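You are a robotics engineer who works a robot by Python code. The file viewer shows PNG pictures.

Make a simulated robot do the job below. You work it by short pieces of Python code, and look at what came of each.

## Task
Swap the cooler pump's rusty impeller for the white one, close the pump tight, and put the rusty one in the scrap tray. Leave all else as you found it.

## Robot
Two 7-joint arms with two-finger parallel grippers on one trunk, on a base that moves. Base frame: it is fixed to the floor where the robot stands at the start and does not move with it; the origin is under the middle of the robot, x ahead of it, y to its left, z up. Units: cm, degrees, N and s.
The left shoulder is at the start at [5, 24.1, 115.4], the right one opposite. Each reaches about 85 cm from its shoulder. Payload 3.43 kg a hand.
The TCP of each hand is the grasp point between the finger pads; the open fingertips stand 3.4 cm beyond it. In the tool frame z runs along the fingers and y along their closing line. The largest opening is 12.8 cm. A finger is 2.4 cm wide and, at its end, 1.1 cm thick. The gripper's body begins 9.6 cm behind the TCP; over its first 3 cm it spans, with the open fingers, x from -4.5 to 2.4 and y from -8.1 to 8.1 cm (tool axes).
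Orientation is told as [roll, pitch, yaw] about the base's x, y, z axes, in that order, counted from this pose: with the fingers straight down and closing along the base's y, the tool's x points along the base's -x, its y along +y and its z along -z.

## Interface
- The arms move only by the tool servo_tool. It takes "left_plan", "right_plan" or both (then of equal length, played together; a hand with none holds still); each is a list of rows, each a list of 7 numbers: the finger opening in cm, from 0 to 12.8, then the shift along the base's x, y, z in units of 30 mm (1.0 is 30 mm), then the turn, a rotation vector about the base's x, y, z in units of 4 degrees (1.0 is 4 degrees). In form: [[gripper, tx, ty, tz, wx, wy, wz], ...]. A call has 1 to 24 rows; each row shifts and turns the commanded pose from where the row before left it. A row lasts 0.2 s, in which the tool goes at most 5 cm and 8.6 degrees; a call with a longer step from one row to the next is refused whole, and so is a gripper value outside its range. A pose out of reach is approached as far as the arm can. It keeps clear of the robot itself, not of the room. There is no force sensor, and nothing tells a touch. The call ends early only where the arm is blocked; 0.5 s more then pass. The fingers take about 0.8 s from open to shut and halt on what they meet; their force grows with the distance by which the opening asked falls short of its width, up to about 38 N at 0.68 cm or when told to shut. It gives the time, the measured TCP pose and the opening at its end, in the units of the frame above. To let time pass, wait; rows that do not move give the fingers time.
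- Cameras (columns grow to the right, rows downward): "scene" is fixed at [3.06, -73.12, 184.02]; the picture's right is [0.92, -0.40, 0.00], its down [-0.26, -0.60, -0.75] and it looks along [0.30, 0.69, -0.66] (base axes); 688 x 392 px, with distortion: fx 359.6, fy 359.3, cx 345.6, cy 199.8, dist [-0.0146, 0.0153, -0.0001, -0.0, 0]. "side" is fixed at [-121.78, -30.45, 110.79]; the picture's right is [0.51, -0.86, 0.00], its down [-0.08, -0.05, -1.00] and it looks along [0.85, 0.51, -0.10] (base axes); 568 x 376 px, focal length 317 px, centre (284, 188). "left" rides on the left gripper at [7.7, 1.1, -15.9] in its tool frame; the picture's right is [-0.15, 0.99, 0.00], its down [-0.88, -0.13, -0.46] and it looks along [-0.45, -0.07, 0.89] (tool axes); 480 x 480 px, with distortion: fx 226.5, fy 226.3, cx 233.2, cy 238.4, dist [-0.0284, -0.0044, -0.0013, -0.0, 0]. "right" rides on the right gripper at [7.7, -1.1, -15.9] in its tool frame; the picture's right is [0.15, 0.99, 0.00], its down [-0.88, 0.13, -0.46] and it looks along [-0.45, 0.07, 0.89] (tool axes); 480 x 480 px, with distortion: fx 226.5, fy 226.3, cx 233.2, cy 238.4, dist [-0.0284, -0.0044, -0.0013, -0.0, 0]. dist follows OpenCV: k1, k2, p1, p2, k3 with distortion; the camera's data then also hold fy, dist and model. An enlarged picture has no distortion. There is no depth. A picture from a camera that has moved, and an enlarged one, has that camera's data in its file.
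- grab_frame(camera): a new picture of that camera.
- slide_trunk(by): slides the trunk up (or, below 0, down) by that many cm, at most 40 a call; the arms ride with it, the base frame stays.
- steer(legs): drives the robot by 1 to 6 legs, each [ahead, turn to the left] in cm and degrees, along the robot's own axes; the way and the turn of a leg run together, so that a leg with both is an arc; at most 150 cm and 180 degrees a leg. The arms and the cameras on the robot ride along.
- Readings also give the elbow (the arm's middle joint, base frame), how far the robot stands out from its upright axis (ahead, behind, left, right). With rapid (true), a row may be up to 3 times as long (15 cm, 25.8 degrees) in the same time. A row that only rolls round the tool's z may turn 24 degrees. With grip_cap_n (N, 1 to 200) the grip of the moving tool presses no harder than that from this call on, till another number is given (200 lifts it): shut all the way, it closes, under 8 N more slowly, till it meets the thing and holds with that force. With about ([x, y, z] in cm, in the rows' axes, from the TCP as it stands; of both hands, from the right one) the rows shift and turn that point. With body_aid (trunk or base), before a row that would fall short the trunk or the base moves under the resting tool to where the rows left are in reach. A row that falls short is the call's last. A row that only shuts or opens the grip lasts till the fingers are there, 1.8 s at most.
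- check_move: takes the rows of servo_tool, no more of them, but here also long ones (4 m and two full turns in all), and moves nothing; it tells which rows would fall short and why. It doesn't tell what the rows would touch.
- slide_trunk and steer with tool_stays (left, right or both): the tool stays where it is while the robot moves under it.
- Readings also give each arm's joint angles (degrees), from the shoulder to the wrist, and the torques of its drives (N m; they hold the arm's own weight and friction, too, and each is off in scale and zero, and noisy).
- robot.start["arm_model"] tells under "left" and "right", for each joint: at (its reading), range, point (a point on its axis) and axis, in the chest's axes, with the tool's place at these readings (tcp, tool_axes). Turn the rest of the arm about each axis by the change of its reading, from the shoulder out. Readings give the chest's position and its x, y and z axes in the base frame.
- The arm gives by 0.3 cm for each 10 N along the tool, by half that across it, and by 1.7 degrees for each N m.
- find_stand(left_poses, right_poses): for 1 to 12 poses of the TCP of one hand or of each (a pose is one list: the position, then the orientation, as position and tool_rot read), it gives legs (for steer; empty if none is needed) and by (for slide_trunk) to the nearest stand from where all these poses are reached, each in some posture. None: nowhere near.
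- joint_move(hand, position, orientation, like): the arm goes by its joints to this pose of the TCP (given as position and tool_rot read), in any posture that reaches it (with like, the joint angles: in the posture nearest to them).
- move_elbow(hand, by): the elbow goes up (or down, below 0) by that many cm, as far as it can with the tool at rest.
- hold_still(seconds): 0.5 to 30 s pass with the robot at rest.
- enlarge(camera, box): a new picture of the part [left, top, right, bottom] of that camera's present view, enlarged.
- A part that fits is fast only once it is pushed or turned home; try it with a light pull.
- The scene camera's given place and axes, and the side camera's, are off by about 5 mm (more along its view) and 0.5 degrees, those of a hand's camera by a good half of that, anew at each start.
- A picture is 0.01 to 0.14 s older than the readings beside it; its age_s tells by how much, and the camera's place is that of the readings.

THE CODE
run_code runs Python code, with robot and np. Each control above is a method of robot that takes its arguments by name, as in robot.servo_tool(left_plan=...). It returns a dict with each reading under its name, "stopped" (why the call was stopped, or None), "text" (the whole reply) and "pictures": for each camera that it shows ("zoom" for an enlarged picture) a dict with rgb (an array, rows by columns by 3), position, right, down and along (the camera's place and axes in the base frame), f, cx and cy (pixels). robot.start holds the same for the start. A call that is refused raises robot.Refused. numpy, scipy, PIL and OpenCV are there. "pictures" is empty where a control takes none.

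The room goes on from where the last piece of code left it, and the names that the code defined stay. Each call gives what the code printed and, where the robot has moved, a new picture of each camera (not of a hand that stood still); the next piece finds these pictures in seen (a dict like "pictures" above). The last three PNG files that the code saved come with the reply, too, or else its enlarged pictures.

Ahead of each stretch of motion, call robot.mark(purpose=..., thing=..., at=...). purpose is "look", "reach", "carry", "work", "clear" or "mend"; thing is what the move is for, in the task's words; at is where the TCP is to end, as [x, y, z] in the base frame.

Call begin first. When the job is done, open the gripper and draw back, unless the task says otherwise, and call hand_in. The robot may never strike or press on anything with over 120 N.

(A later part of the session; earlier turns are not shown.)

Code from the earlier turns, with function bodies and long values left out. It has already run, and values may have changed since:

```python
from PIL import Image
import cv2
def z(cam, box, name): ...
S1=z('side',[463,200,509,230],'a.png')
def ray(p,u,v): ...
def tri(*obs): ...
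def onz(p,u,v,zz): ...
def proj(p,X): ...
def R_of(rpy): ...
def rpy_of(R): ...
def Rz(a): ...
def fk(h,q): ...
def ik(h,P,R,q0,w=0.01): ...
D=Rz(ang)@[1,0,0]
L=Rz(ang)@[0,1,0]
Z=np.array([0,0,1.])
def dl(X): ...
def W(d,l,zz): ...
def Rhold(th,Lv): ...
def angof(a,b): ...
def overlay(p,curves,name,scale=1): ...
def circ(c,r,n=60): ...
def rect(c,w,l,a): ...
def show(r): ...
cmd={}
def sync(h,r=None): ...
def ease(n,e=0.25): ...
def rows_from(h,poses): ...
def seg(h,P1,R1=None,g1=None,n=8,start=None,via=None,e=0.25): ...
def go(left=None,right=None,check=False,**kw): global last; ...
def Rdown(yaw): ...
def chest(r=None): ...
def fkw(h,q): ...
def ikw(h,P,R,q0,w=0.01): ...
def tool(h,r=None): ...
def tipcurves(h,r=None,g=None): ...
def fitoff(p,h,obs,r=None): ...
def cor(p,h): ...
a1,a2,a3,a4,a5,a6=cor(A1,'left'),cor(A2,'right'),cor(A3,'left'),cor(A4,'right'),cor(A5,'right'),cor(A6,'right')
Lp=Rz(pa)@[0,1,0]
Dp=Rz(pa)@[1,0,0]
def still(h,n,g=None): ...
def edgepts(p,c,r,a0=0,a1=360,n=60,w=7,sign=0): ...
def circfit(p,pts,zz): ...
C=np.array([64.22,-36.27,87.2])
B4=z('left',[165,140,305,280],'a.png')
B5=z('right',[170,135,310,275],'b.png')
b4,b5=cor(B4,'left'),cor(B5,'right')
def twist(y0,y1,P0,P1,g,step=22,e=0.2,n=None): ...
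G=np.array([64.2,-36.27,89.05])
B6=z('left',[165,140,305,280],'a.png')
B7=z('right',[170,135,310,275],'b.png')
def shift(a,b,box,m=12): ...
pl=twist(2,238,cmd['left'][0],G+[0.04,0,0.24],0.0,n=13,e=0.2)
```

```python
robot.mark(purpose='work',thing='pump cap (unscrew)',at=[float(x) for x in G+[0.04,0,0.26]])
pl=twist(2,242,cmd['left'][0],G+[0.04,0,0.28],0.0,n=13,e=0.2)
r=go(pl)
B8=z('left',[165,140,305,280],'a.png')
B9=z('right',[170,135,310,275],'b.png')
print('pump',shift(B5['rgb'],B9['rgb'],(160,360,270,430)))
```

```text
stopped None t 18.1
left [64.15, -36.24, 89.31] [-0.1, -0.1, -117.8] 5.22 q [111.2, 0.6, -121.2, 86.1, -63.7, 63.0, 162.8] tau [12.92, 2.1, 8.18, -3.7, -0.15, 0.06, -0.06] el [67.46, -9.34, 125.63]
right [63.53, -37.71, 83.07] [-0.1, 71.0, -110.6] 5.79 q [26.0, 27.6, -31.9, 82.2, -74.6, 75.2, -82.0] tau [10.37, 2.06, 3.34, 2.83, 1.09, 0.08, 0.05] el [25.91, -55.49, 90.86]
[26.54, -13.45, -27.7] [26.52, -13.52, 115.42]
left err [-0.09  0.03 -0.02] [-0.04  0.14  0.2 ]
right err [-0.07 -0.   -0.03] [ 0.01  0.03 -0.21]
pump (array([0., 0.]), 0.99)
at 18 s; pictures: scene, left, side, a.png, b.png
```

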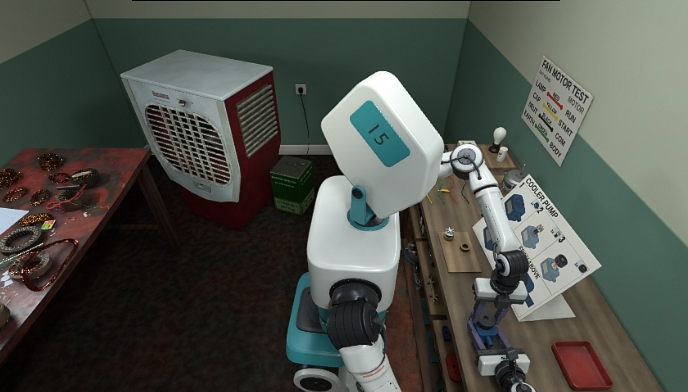

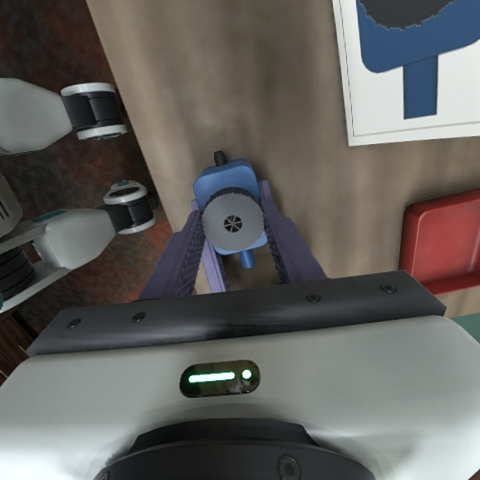

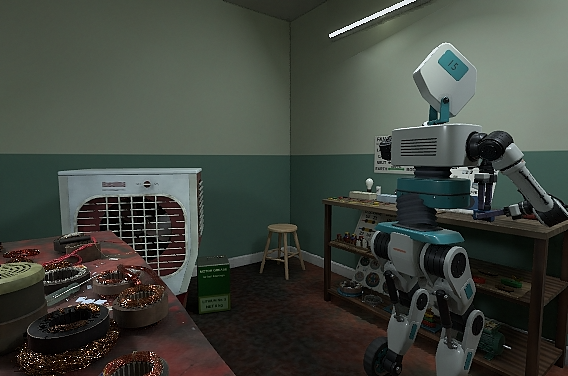

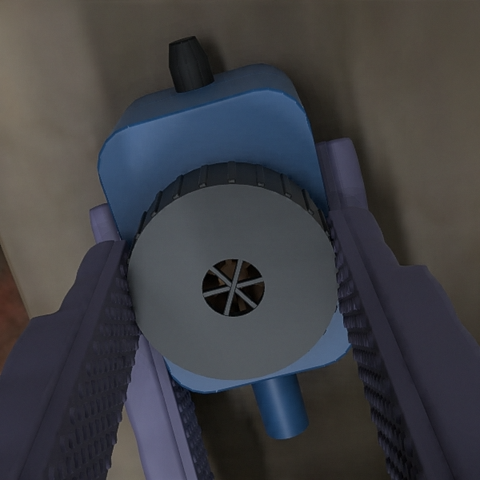

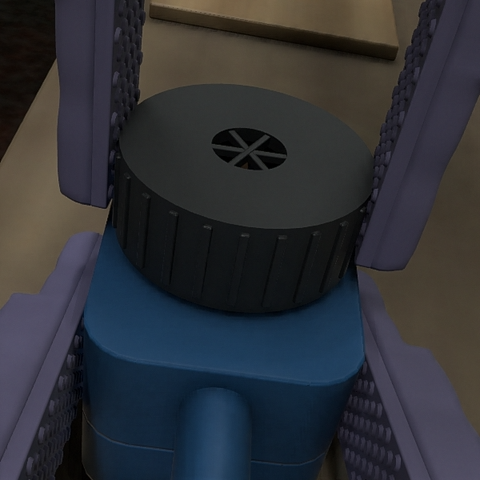

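```python
print('ribs',shift(B5['rgb'],B9['rgb'],(160,205,300,262),m=16),'in hand',shift(B6['rgb'],B8['rgb'],(170,170,290,200)),shift(B4['rgb'],B8['rgb'],(170,170,290,200)))
B10=z('right',[205,190,275,250],'a.png')
B11=z('side',[465,195,505,225],'b.png')
```

```text
ribs (array([ 2.  , -8.75]), 0.99) in hand (array([0., 0.]), 0.95) (array([1.75, 0.25]), 0.98)
at 18 s; pictures: a.png, b.png
```

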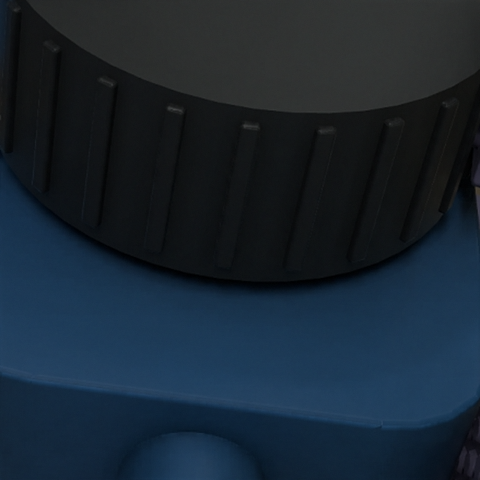

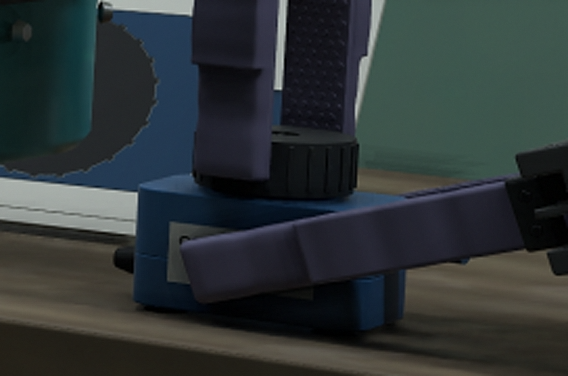

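```python
P0=cmd['left'][0].copy()
robot.mark(purpose='work',thing='pump cap (lift off)',at=[float(x) for x in P0+[0,0,0.4]])
r=go(seg('left',P0+[0,0,0.4],n=2,e=0))
B12=z('right',[170,135,310,275],'b.png')
print('ribs',shift(B9['rgb'],B12['rgb'],(160,200,300,255),m=24),'pump',shift(B5['rgb'],B12['rgb'],(160,360,270,430)),'board',shift(B5['rgb'],B12['rgb'],(200,20,330,60),m=14))
```

```text
stopped None t 18.8
left [64.19, -36.16, 89.46] [-0.2, 0.0, -117.9] 5.22 q [111.3, 0.6, -121.0, 85.9, -63.5, 63.4, 162.5] tau [14.59, 4.23, 10.12, -5.08, -0.34, 0.24, -0.2] el [67.31, -9.59, 125.66]
right [63.67, -37.66, 83.32] [-0.4, 71.1, -110.8] 5.79 q [26.1, 27.6, -31.9, 82.4, -74.5, 75.1, -81.7] tau [9.46, 3.22, 2.78, 2.28, 0.07, 0.14, -0.01] el [25.74, -55.77, 91.01]
[26.54, -13.45, -27.7] [26.52, -13.52, 115.42]
left err [-0.05  0.11 -0.27] [0.09 0.18 0.1 ]
right err [0.07 0.05 0.22] [ 0.14  0.09 -0.12]
ribs (array([0., 0.]), 0.99) pump (array([0., 0.]), 0.99) board (array([1., 5.]), 0.99)
at 19 s; pictures: scene, side, b.png
```

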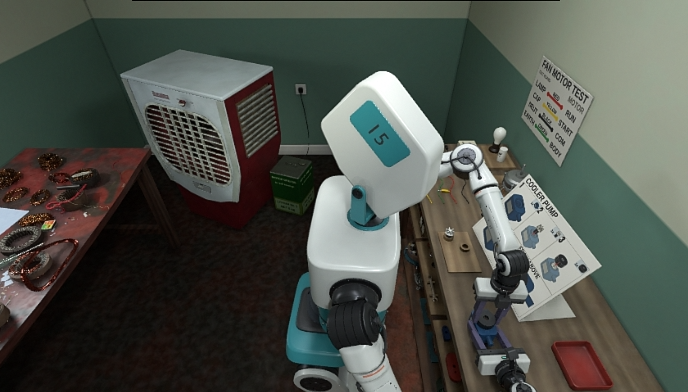

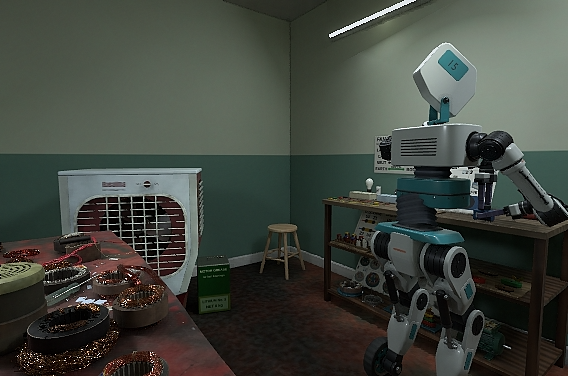

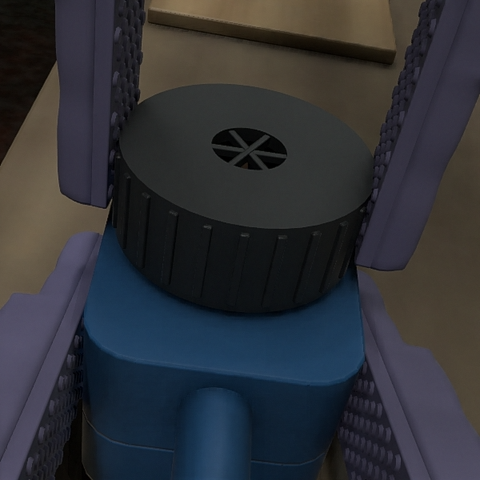

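```python
P1=np.array([64.24,-36.27,89.27])
robot.mark(purpose='work',thing='pump cap (unscrew)',at=[float(x) for x in P1+[0,0,0.4]])
pl=[(P1,Rdown(242),0.0),(P1,Rdown(242),7.4)]+twist(242,-88,P1,P1,7.4,n=16,e=0.12)+[(P1,Rdown(-88),7.4),(P1,Rdown(-88),0.0)]
r=go(pl)
if not r['stopped']:
    C1=z('right',[170,135,310,275],'a.png')
    print('ribs',shift(B5['rgb'],C1['rgb'],(160,205,300,262),m=24),'pump',shift(B5['rgb'],C1['rgb'],(160,360,270,430)),'board',shift(B5['rgb'],C1['rgb'],(200,20,330,60),m=14))
    pl=twist(-88,242,P1,P1+[0,0,0.45],0.0,n=17,e=0.15)
    r=go(pl)
    C2=z('right',[170,135,310,275],'b.png')
    print('ribs',shift(B5['rgb'],C2['rgb'],(160,205,300,262),m=36),'pump',shift(B5['rgb'],C2['rgb'],(160,360,270,430)),'board',shift(B5['rgb'],C2['rgb'],(200,20,330,60),m=14))
```

```text
stopped None t 24.4
left [64.05, -36.28, 89.28] [0.0, -0.2, -87.9] 5.27 q [94.2, 7.0, -99.9, 86.2, -85.3, 80.8, -162.0] tau [11.32, 0.97, 8.75, -1.07, -0.39, -0.04, -0.21] el [70.27, -7.17, 117.45]
right [63.52, -37.88, 83.14] [-0.1, 71.0, -110.6] 5.79 q [26.0, 27.6, -31.9, 82.1, -74.6, 75.1, -82.2] tau [9.95, 1.33, 3.29, 3.3, 1.38, 0.16, -0.08] el [25.74, -55.1, 91.18]
[26.54, -13.45, -27.7] [26.44, -13.56, 115.55]
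left err [-0.19 -0.01  0.01] [-0.2  -0.01  0.1 ]
right err [-0.08 -0.17  0.04] [ 0.01  0.03 -0.21]
ribs (array([ 2. , -8.5]), 0.98) pump (array([0., 0.]), 0.99) board (array([-1.25, -1.  ]), 1.0)
stopped None t 28.2
left [64.17, -36.21, 89.5] [-0.1, -0.2, -117.8] 5.27 q [111.7, 0.8, -120.8, 86.2, -63.2, 63.4, 162.5] tau [13.97, 3.76, 9.07, -4.71, -0.32, 0.01, -0.13] el [67.52, -9.16, 125.82]
right [63.52, -37.84, 83.18] [-0.7, 70.9, -111.1] 5.79 q [26.4, 28.0, -32.4, 82.5, -74.1, 75.0, -81.5] tau [9.75, 2.65, 3.0, 2.54, 0.64, 0.13, -0.02] el [26.06, -55.61, 91.08]
[26.54, -13.45, -27.7] [26.44, -13.54, 115.24]
left err [-0.07  0.06 -0.22] [-0.13  0.18  0.2 ]
right err [-0.08 -0.13  0.08] [-0.01  0.25 -0.14]
ribs (array([  3.75, -17.5 ]), 0.99) pump (array([0., 0.]), 0.99) board (array([4.25, 1.75]), 0.99)
at 28 s; pictures: scene, side, a.png, b.png
```

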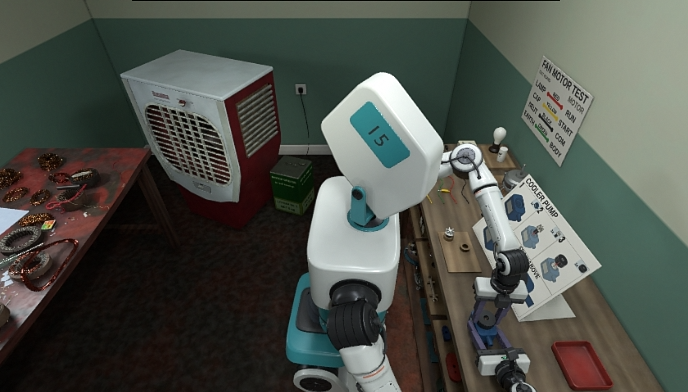

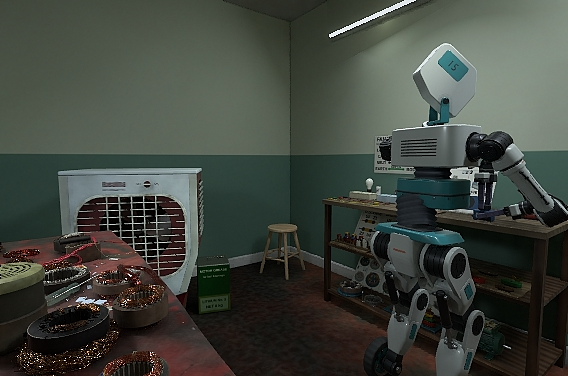

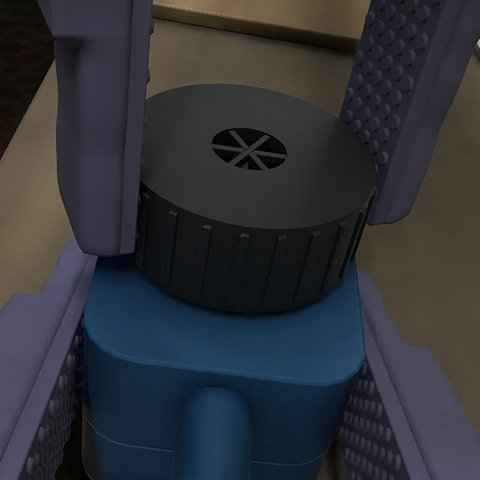

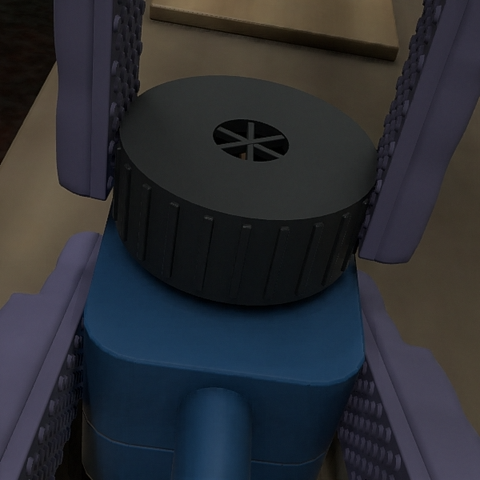

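```python
P2=np.array([64.25,-36.30,89.45])
robot.mark(purpose='work',thing='pump cap (unscrew)',at=[float(x) for x in P2+[0,0,0.3]])
pl=[(P2,Rdown(242),0.0),(P2,Rdown(242),7.4)]+twist(242,-88,P2,P2,7.4,n=16,e=0.12)+[(P2,Rdown(-88),7.4),(P2,Rdown(-88),0.0)]
r=go(pl)
def capstate(name='b.png',m=44):
    c=z('right',[170,135,310,275],name)
    print('ribs',shift(B5['rgb'],c['rgb'],(160,205,300,262),m=m),'pump',shift(B5['rgb'],c['rgb'],(160,360,270,430)),'board',shift(B5['rgb'],c['rgb'],(200,20,330,60),m=14));return c
if not r['stopped']:
    pl=twist(-88,32,P2,P2+[0,0,0.35],0.0,n=7,e=0.2)
    r=go(pl)
    C3=capstate()
```

```text
stopped None t 33.5
left [64.26, -36.25, 89.32] [-0.2, -0.3, -88.1] 5.27 q [93.8, 7.1, -99.6, 85.9, -85.3, 81.0, -162.5] tau [12.34, 1.01, 8.71, -2.07, -1.35, 0.07, -0.05] el [70.41, -7.42, 117.42]
right [63.54, -37.86, 83.14] [-0.1, 71.0, -110.7] 5.79 q [26.1, 27.7, -32.4, 81.7, -74.2, 74.8, -82.6] tau [10.69, 1.48, 2.98, 2.91, 1.13, 0.49, 0.07] el [26.12, -55.79, 91.34]
[26.54, -13.45, -27.7] [26.42, -13.55, 115.79]
left err [ 0.01  0.05 -0.13] [-0.31  0.19 -0.1 ]
right err [-0.06 -0.15  0.04] [ 0.01  0.03 -0.31]
stopped None t 35.3
left [64.23, -36.35, 89.79] [-0.2, 0.0, 32.3] 5.24 q [98.9, 5.9, -104.5, 85.8, -80.0, 77.3, -42.6] tau [11.58, 0.6, 8.92, -1.55, -0.03, 0.06, -0.13] el [70.13, -7.44, 119.59]
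right [63.59, -37.76, 83.11] [-0.1, 71.0, -110.6] 5.79 q [26.2, 27.9, -32.3, 82.3, -74.2, 74.8, -82.0] tau [10.04, 2.26, 3.57, 2.96, 1.14, 0.1, -0.03] el [26.01, -55.73, 91.13]
[26.54, -13.45, -27.7] [26.48, -13.56, 115.44]
left err [-0.02 -0.05 -0.01] [-0.17 -0.11  0.3 ]
right err [-0.01 -0.05  0.01] [ 0.01  0.03 -0.21]
ribs (array([ 11.75, -27.75]), 0.97) pump (array([-0.25, -0.25]), 0.99) board (array([9.75, 1.75]), 0.99)
at 35 s; pictures: scene, left, side, b.png
```

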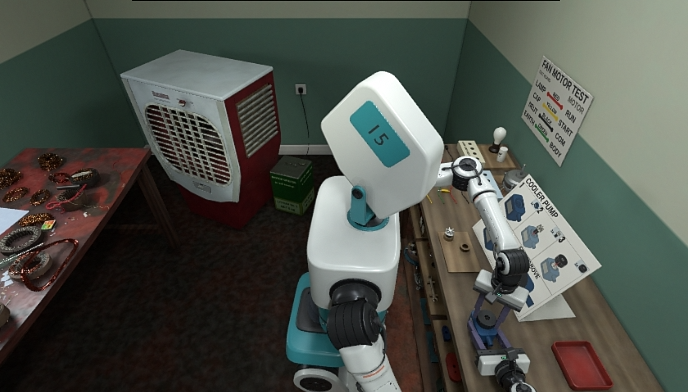

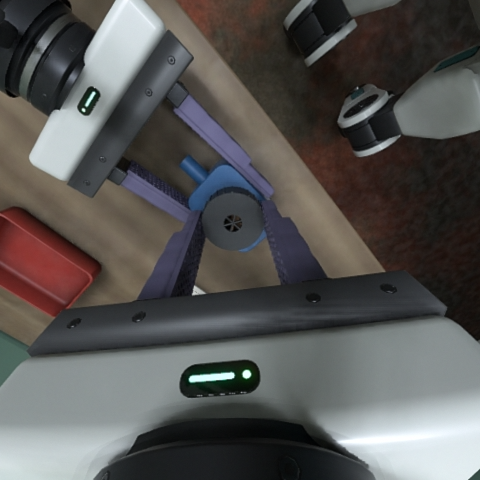

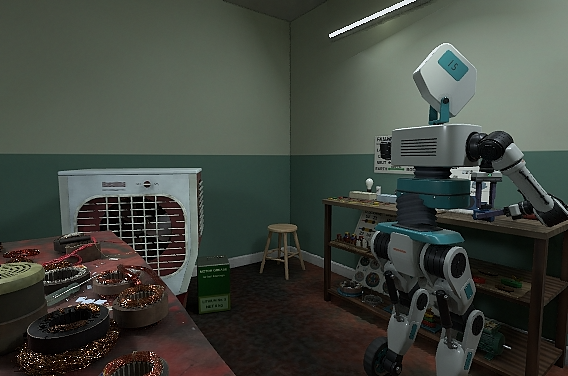

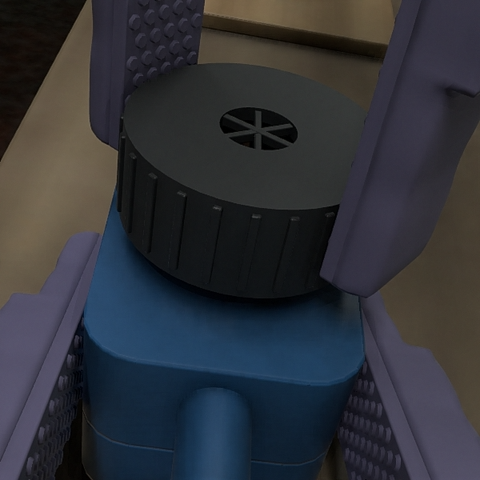

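```python
lf=cor(seen['left'],'left')
rt=cor(robot.grab_frame(camera='right')['pictures']['right'],'right')
def ortho(p,d0,d1,l0,l1,zz,res=0.05):
    dd,ll=np.meshgrid(np.arange(d0,d1,res),np.arange(l0,l1,res),indexing='ij')
    X=dd[...,None]*D+ll[...,None]*L+zz*Z
    uv=proj(p,X.reshape(-1,3)).reshape(dd.shape+(2,)).astype(np.float32)
    return cv2.remap(p['rgb'],uv[...,0],uv[...,1],cv2.INTER_CUBIC)
# pump bottom edge / feet from the side and right views
E1=z('right',[205,95,305,195],'a.png')
e1=cor(E1,'right')
for zz in (80.0,80.2,80.4):
    print(zz,'pump bottom (a2)',(onz(a2,190,116,zz)-C)@Dp,'(a5)',(onz(a5,250,466,zz)-C)@Lp, 'S1')
o,d=ray(S1,264,76);t=(C-o)@d;top=o+t*d
for uv in [(322,271),(150,247)]:
    for Xf in [C-1.9*Dp-3.0*Lp,C-1.9*Dp+3.0*Lp]:
        o,d=ray(S1,*uv);print(uv,(o+d*((Xf-Z*7-o)@d))[2]-top[2])
print(tri((a3,46,163),(a4,176,99)))
```

```text
80.0 pump bottom (a2) -3.1959317874816477 (a5) -3.70882087171749 S1
80.2 pump bottom (a2) -3.310197304671858 (a5) -3.896703049133734 S1
80.4 pump bottom (a2) -3.424462821862068 (a5) -4.084585226549983 S1
(322, 271) -7.266820867245698
(322, 271) -7.573492470566947
(150, 247) -6.920006322857375
(150, 247) -7.253635627195322
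(array([ 68.16, -14.22,  81.03]), [0.1, 0.1])
at 35 s; pictures: a.png
```

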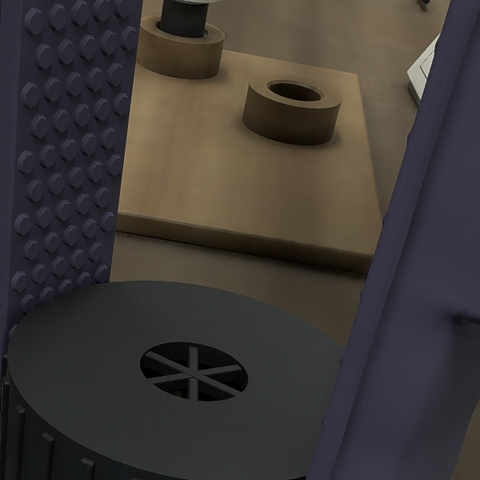

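```python
def chain(h,*segs):
    out=[];st=cmd[h]
    for s in segs:
        ps=seg(h,start=st,**s);out+=ps;st=ps[-1]
    return out
P0=cmd['left'][0].copy()
capP=W(74.5,5.5,83.95)
robot.mark(purpose='carry',thing='pump cap',at=[float(x) for x in capP])
top0=P0+[0,0,1.6]
pl=[(P0+[0,0,0.6],Rdown(32),0.0),(top0,Rdown(32),0.0)]
pl+=seg('left',capP,Rdown(32),0.0,n=11,start=pl[-1],via=[top0+[0,0,4.5],np.r_[capP[:2],95.0],np.r_[capP[:2],87.0]],e=0.12)
print(np.array([dl(p[0]) for p in pl]))
r=go(pl)
F1=z('right',[190,140,290,240],'a.png')
F2=z('left',[165,140,305,280],'b.png')
```

```text
[[73.33 -8.31 90.4 ]
 [73.33 -8.31 91.4 ]
 [73.35 -8.02 92.38]
 [73.47 -6.64 93.42]
 [73.65 -4.55 93.83]
 [73.85 -2.18 93.63]
 [74.04  0.13 92.87]
 [74.21  2.14 91.64]
 [74.35  3.7  90.06]
 [74.44  4.75 88.28]
 [74.48  5.31 86.45]
 [74.5   5.49 84.8 ]
 [74.5   5.5  83.95]]
stopped None t 38.2
left [70.57, -24.1, 84.08] [-0.1, -0.1, 32.0] 5.27 q [95.6, 28.5, -110.7, 101.3, -88.7, 71.4, -48.9] tau [11.51, 0.9, 8.34, -1.11, -0.18, 0.04, -0.14] el [72.74, 4.55, 116.78]
right [63.57, -37.78, 83.11] [-0.1, 71.0, -110.6] 5.79 q [26.3, 28.0, -32.3, 82.7, -74.1, 74.8, -81.6] tau [11.09, 1.68, 3.18, 2.66, 0.97, 0.24, 0.15] el [25.85, -55.71, 90.81]
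[26.54, -13.45, -27.7] [26.49, -13.71, 115.07]
left err [-0.16 -0.05  0.13] [-0.03 -0.14 -0.  ]
right err [-0.03 -0.07  0.01] [ 0.01  0.03 -0.21]
at 38 s; pictures: scene, left, side, a.png, b.png
```

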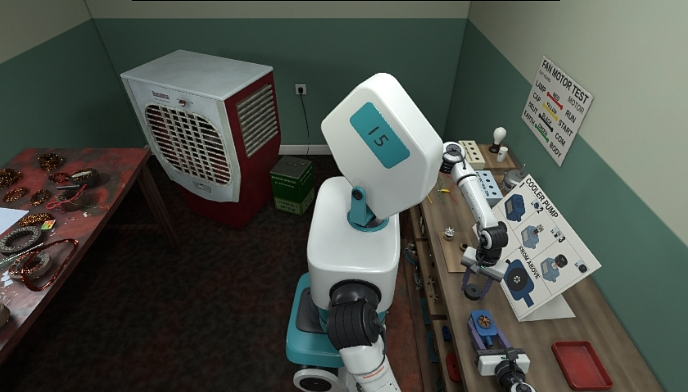

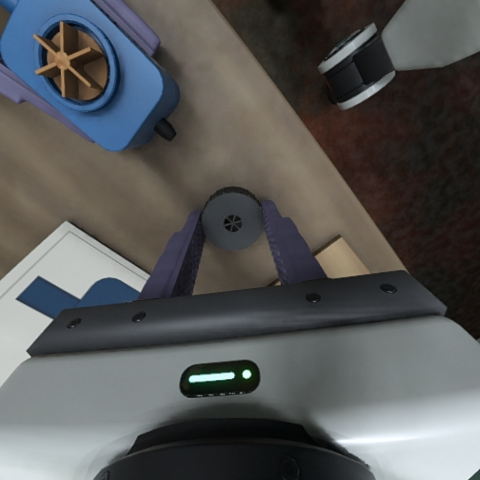

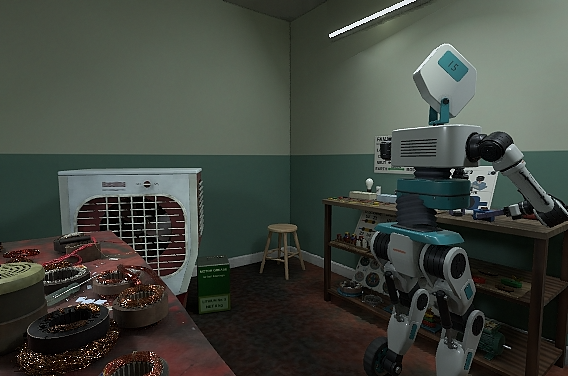

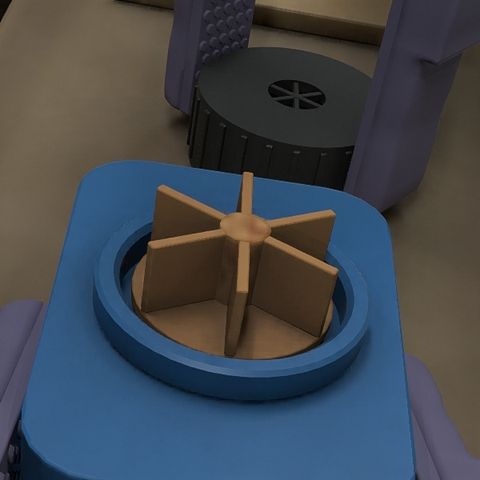

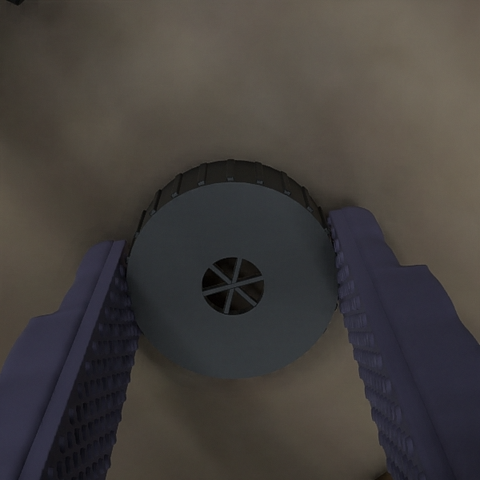

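```python
F3=z('left',[10,5,130,125],'c.png')
f1,f3=cor(F1,'right'),cor(F3,'left')
for nm,p in (('a.png',F1),('b.png',F3)):
    Image.fromarray(cv2.resize(p['rgb'],None,fx=2,fy=2,interpolation=cv2.INTER_CUBIC)).save(nm)
print('cap on bench',tri((f1,297,94),(cor(F2,'left'),233,286)))
```

```text
cap on bench (array([ 70.49, -24.2 ,  82.16]), [0.16, 0.16])
at 38 s; pictures: c.png, a.png, b.png
```

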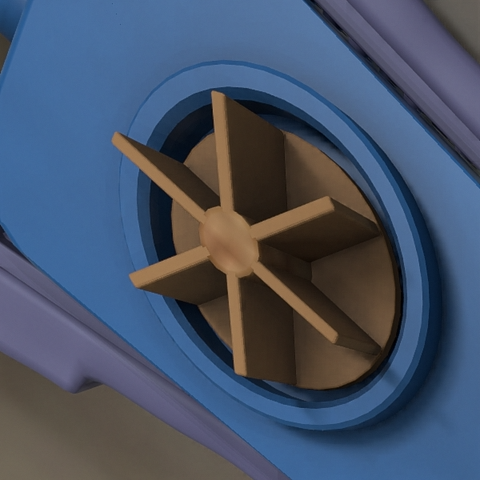

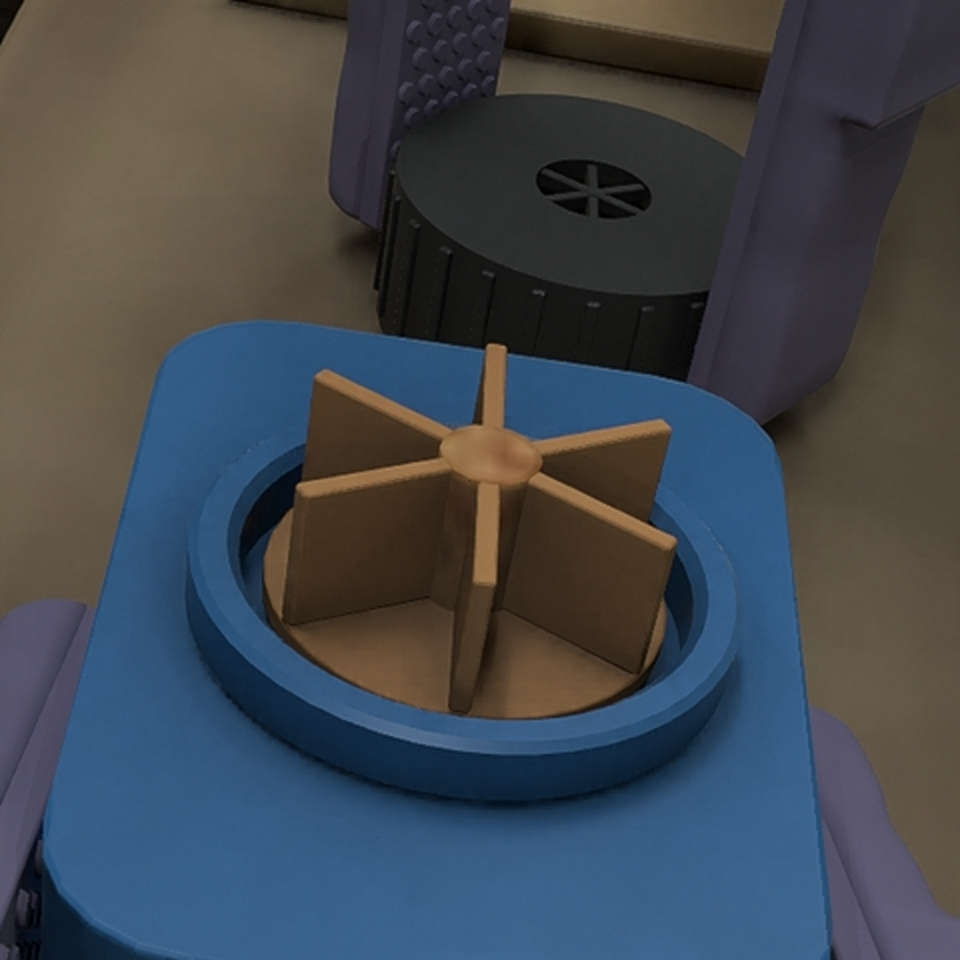

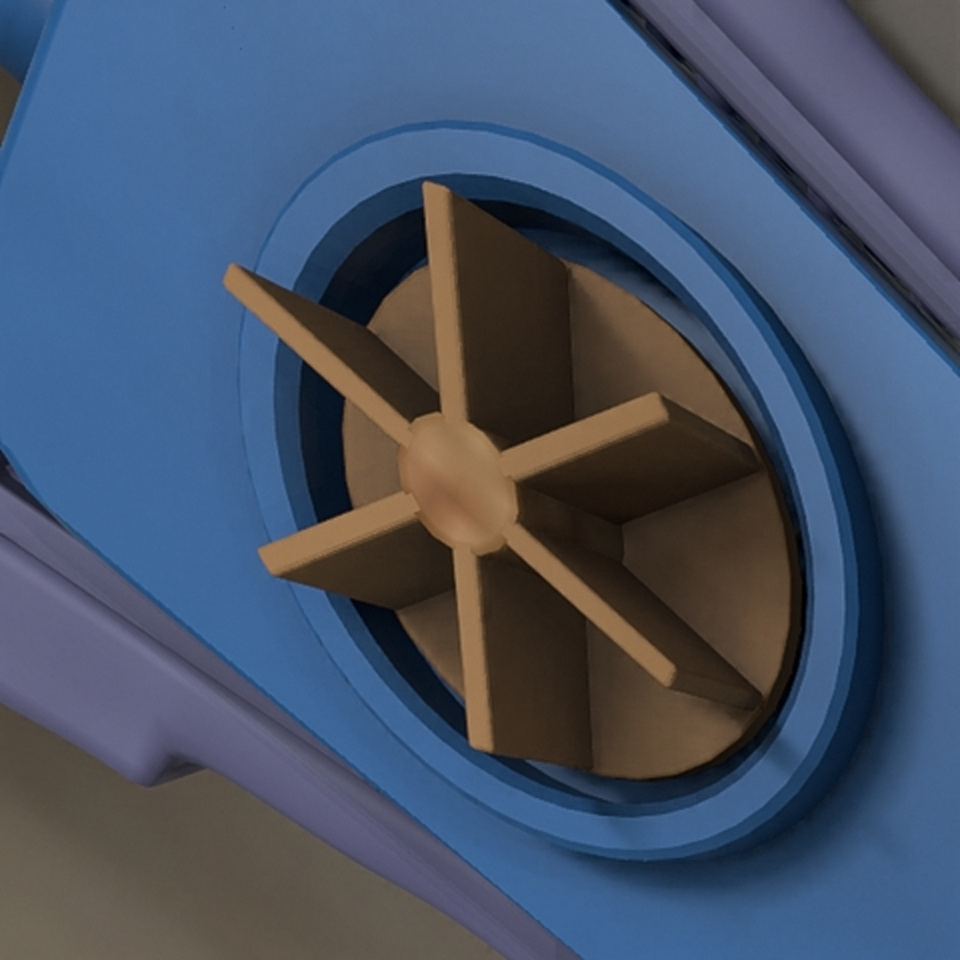

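```python
h=lambda u,v:((u+.5)/2-.5,(v+.5)/2-.5)
print('hub',tri((f1,*h(490,454)),(f3,*h(458,483))))
tipsR=[(484,585),(298,492),(320,373),(497,346),(668,425),(674,544)]
tipsL=[(227,272),(434,184),(661,405),(672,679),(483,751),(265,562)]
T_=[]
for a,b in zip(tipsR,tipsL):
    X,e=tri((f1,*h(*a)),(f3,*h(*b)));T_.append(X);print(X,e)
T_=np.array(T_);cc=T_.mean(0);print(cc,np.linalg.norm(T_-cc,axis=1),np.degrees(np.arctan2(T_[:,1]-cc[1],T_[:,0]-cc[0])))
for zz in (85.2,85.4,85.6):
    for p in (f1,f3):
        print(zz,circfit(p,edgepts(p,np.r_[cc[:2],zz],2.2,w=5),zz),end=' ')
    print()
overlay(f1,[circ([cc[0],cc[1],85.5],2.2),circ([cc[0],cc[1],85.0],2.28),circ([cc[0],cc[1],85.3],1.7),circ(cc,1.65)],'a.png',2)
overlay(f3,[circ([cc[0],cc[1],85.5],2.2),circ([cc[0],cc[1],85.0],2.28),circ([cc[0],cc[1],85.3],1.7),circ(cc,1.65)],'b.png',2)
```

```text
hub (array([ 64.19, -35.99,  86.43]), [0.12, 0.12])
[ 63.63 -37.5   86.38] [0.12, 0.12]
[ 62.61 -36.25  86.39] [0.1, 0.1]
[ 63.19 -34.75  86.42] [0.12, 0.12]
[ 64.76 -34.5   86.42] [0.13, 0.13]
[ 65.79 -35.75  86.4 ] [0.14, 0.14]
[ 65.21 -37.25  86.4 ] [0.14, 0.14]
[ 64.2 -36.   86.4] [1.6  1.61 1.6  1.6  1.61 1.61] [-110.77 -171.16  129.01   69.32    9.03  -50.92]
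85.2 (array([ 64.17, -36.11,   2.19]), np.float64(0.040800077491705666)) 85.2 (array([ 64.15, -36.02,   2.18]), np.float64(0.020285847341572127)) 
85.4 (array([ 64.23, -36.08,   2.18]), np.float64(0.02490569179019686)) 85.4 (array([ 64.14, -35.97,   2.18]), np.float64(0.013748234559088246)) 
85.6 (array([ 64.2, -36.1,   2.2]), np.float64(0.051977736078609116)) 85.6 (array([ 64.16, -35.97,   2.21]), np.float64(0.03058679564000899))
at 38 s; pictures: a.png, b.png
```

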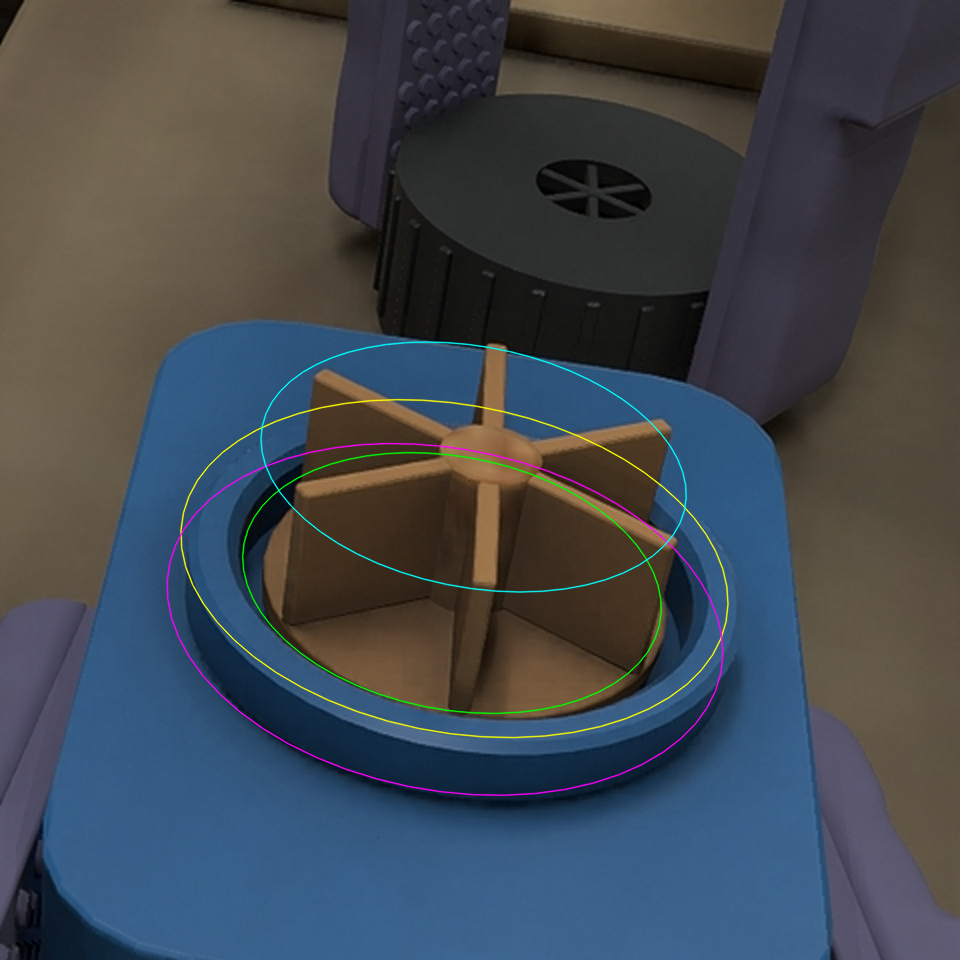

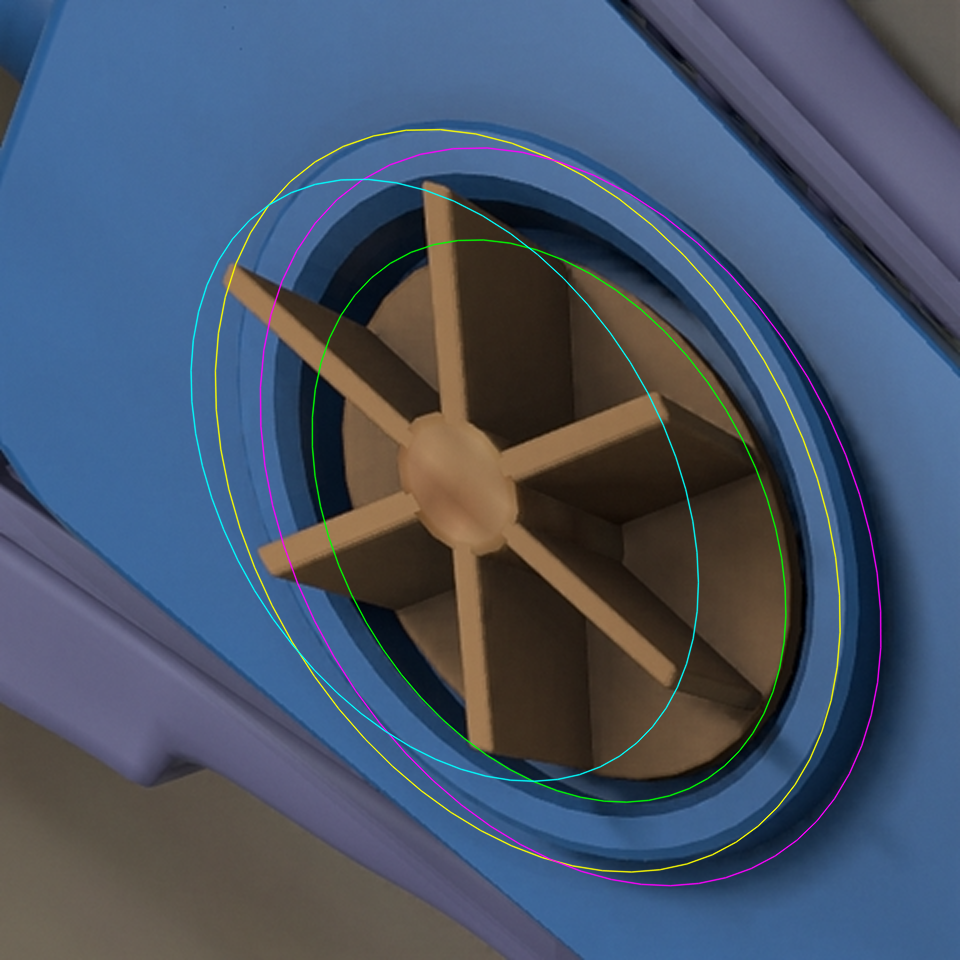

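```python
AX=np.array([64.2,-36.25])
robot.mark(purpose='clear',thing='pump cap',at=[float(x) for x in capP-[0,0,0.12]])
Pc=capP-[0,0,0.12]
r=go([(Pc,Rdown(32),0.0),(Pc,Rdown(32),7.2)])
cap_tcp=np.array(r['left_position'])
G=np.r_[AX,89.2]
robot.mark(purpose='reach',thing='rusty impeller',at=[float(x) for x in G])
t0=Pc+[0,0,2.2]
pl=[(Pc+[0,0,0.8],Rdown(32),7.2),(t0,Rdown(32),7.2)]
ps=seg('left',G,Rdown(69.3),4.8,n=11,start=pl[-1],via=[t0+[0,0,7],np.r_[(AX+4*L[:2]),96.0],np.r_[AX,93.0]],e=0.12)
ps[0]=(ps[0][0],ps[0][1],7.2);pl+=ps
print(np.array([dl(p[0]) for p in pl]))
r=go(pl)
G1=z('right',[190,140,290,240],'a.png')
G2=z('left',[185,165,285,265],'b.png')
```

```text
stopped None t 39.1
left [70.59, -24.11, 83.88] [-0.1, 0.0, 32.0] 7.15 q [95.5, 28.7, -110.8, 101.4, -88.9, 71.2, -48.9] tau [11.13, -0.36, 9.14, -0.74, 0.1, 0.18, -0.14] el [72.85, 4.44, 116.95]
right [63.57, -37.78, 83.11] [0.0, 71.0, -110.6] 5.79 q [26.3, 28.0, -32.3, 82.7, -74.1, 74.9, -81.6] tau [10.35, 1.66, 3.53, 2.6, 1.2, 0.13, 0.02] el [25.85, -55.71, 90.81]
[26.54, -13.45, -27.7] [26.5, -13.71, 115.06]
left err [-0.14 -0.06  0.05] [-0.08 -0.05  0.  ]
right err [-0.03 -0.07  0.01] [ 0.  -0.  -0.3]
[[74.5   5.5  84.63]
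 [74.5   5.5  86.03]
 [74.47  5.29 87.65]
 [74.35  4.26 89.84]
 [74.16  2.62 91.52]
 [73.95  0.64 92.68]
 [73.74 -1.45 93.32]
 [73.56 -3.46 93.48]
 [73.42 -5.24 93.17]
 [73.33 -6.66 92.46]
 [73.28 -7.66 91.41]
 [73.26 -8.19 90.11]
 [73.26 -8.28 89.2 ]]
stopped None t 42.3
left [64.34, -36.38, 89.24] [0.2, -0.1, 69.6] 4.75 q [99.8, 5.3, -106.8, 85.4, -78.4, 75.3, -5.9] tau [12.07, 2.08, 9.17, -1.16, -0.05, 0.11, -0.14] el [69.39, -7.79, 120.11]
right [63.57, -37.79, 83.11] [-0.1, 71.0, -110.6] 5.79 q [26.2, 27.9, -32.3, 82.2, -74.2, 74.9, -82.1] tau [10.24, 1.46, 3.63, 2.9, 1.27, 0.0, -0.02] el [25.8, -55.78, 90.97]
[26.54, -13.45, -27.7] [26.51, -13.59, 115.39]
left err [ 0.14 -0.13  0.04] [0.16 0.15 0.3 ]
right err [-0.03 -0.08  0.01] [ 0.01  0.03 -0.21]
at 42 s; pictures: scene, left, side, a.png, b.png
```

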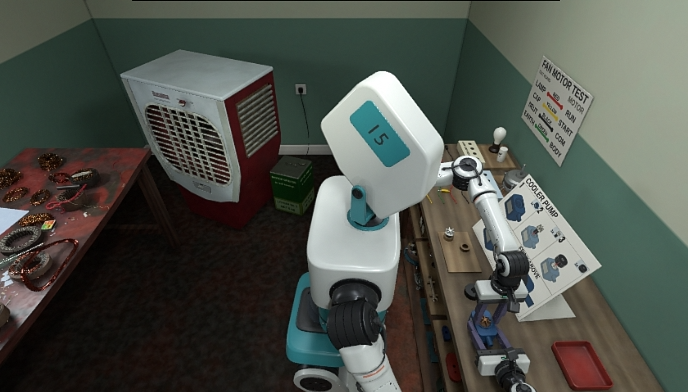

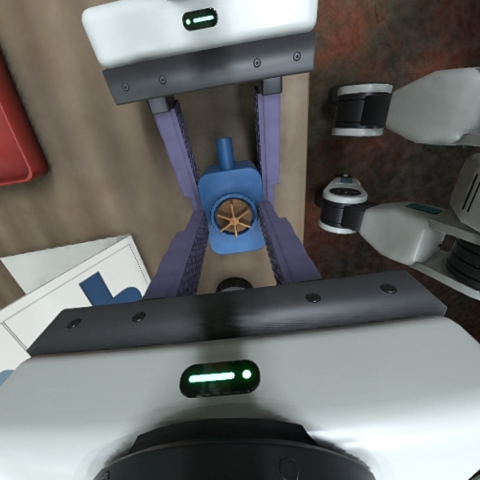

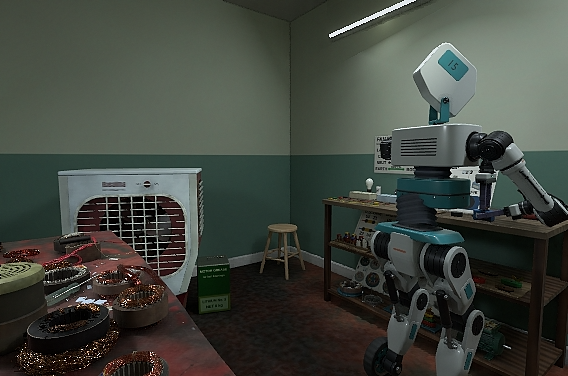

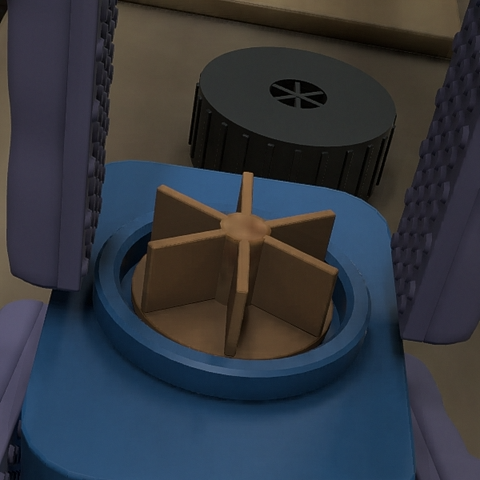

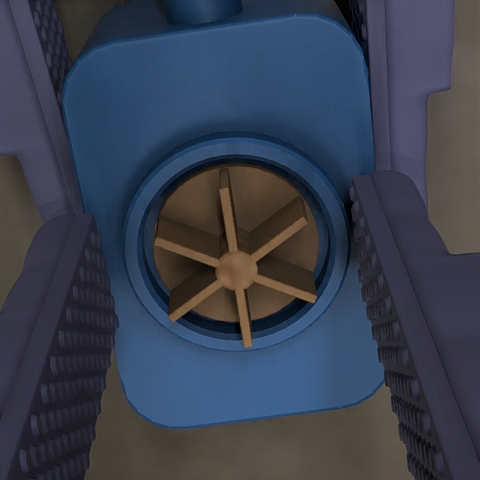

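```python
g1,g2=cor(G1,'right'),cor(G2,'left')
print('tip a',tri((g1,80,290),(g2,354,177)),'tip b',tri((g1,400,338),(g2,93,214)))
P,R=tool('left');print('nominal',P+R@[1.2,2.38,3.4],P+R@[1.2,-2.38,3.4])
print('hub',tri((g1,245,227),(g2,236,270)))
for a,b in zip([(242,292),(149,246),(160,186),(248,173),(334,212),(337,272)],[(223,174),(305,220),(314,298),(247,346),(170,318),(156,239)]):
    print(tri((g1,*a),(g2,*b)))
for zz in (85.2,85.4,85.6):
    for p in (g1,g2):
        print(zz,circfit(p,edgepts(p,np.r_[64.25,-36.25,zz],2.15,w=5),zz)[0],end=' ')
    print()
```

```text
tip a (array([ 61.4 , -36.79,  86.13]), [0.16, 0.16]) tip b (array([ 65.86, -38.46,  86.08]), [0.1, 0.1])
nominal [ 61.68 -36.67  85.85] [ 66.14 -38.32  85.83]
hub (array([ 63.98, -36.46,  86.78]), [0.12, 0.12])
(array([ 63.27, -38.23,  87.  ]), [0.13, 0.13])
(array([ 62.44, -36.68,  86.72]), [0.12, 0.12])
(array([ 62.99, -35.27,  86.78]), [0.13, 0.13])
(array([ 64.55, -34.98,  86.74]), [0.12, 0.12])
(array([ 65.52, -36.21,  86.78]), [0.13, 0.13])
(array([ 64.95, -37.7 ,  86.8 ]), [0.13, 0.13])
85.2 [ 64.19 -36.27   2.14] 85.2 [ 64.18 -36.26   2.13] 
85.4 [ 64.24 -36.2    2.12] 85.4 [ 64.2  -36.26   2.14] 
85.6 [ 64.23 -36.23   2.16] 85.6 [ 64.2  -36.31   2.13]
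at 42 s; pictures: none, as the robot has not moved
```

```python
G=np.array([64.14,-36.22,89.0])
robot.mark(purpose='work',thing='rusty impeller (pull out)',at=[float(x) for x in G+[0,0,4.5]])
r=go([(G,Rdown(69.3),4.8),(G,Rdown(69.3),0.0)],grip_cap_n=20)
rusty_seated=dict(r)
H1=z('right',[190,140,290,240],'a.png')
H2=z('left',[185,165,285,265],'b.png')
print(shift(G1['rgb'],H1['rgb'],(215,205,275,300)))
if 2.3<r['left_opening']<3.4:
    r=go(seg('left',G+[0,0,4.5],n=7,e=0.4))
    H3=z('right',[170,95,310,235],'c.png')
```

```text
stopped None t 44.0
left [64.11, -36.15, 88.97] [-0.1, -0.2, 69.5] 2.81 q [99.7, 5.3, -107.1, 85.9, -78.9, 75.0, -5.4] tau [11.79, 0.91, 8.83, -2.25, 0.0, 0.17, -0.18] el [69.39, -7.79, 120.11]
right [63.57, -37.79, 83.1] [-0.1, 71.0, -110.6] 5.79 q [26.2, 27.9, -32.3, 82.2, -74.2, 74.9, -82.1] tau [10.29, 1.91, 3.52, 3.22, 1.14, -0.02, -0.01] el [25.93, -55.73, 90.92]
[26.54, -13.45, -27.7] [26.5, -13.59, 115.39]
left err [-0.03  0.07 -0.03] [ 0.15 -0.16  0.2 ]
right err [-0.03 -0.08  0.  ] [ 0.01  0.03 -0.21]
(array([ 0.5 , -0.25]), 0.99)
stopped None t 45.8
left [64.13, -36.19, 93.6] [-0.1, -0.2, 69.5] 2.8 q [103.7, 6.4, -103.7, 86.4, -75.5, 79.2, -6.0] tau [12.41, 2.05, 8.92, -1.76, -0.18, 0.0, -0.05] el [69.78, -7.11, 122.26]
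right [63.56, -37.77, 83.11] [-0.1, 71.0, -110.6] 5.79 q [26.2, 27.9, -32.3, 82.3, -74.2, 74.9, -82.1] tau [10.82, 2.24, 3.56, 2.82, 1.14, -0.05, -0.03] el [25.57, -55.53, 91.3]
[26.54, -13.45, -27.7] [26.5, -13.58, 115.39]
left err [-0.01  0.03  0.1 ] [ 0.15 -0.16  0.2 ]
right err [-0.04 -0.06  0.01] [ 0.01  0.03 -0.21]
at 46 s; pictures: scene, left, side, a.png, b.png, c.png
```

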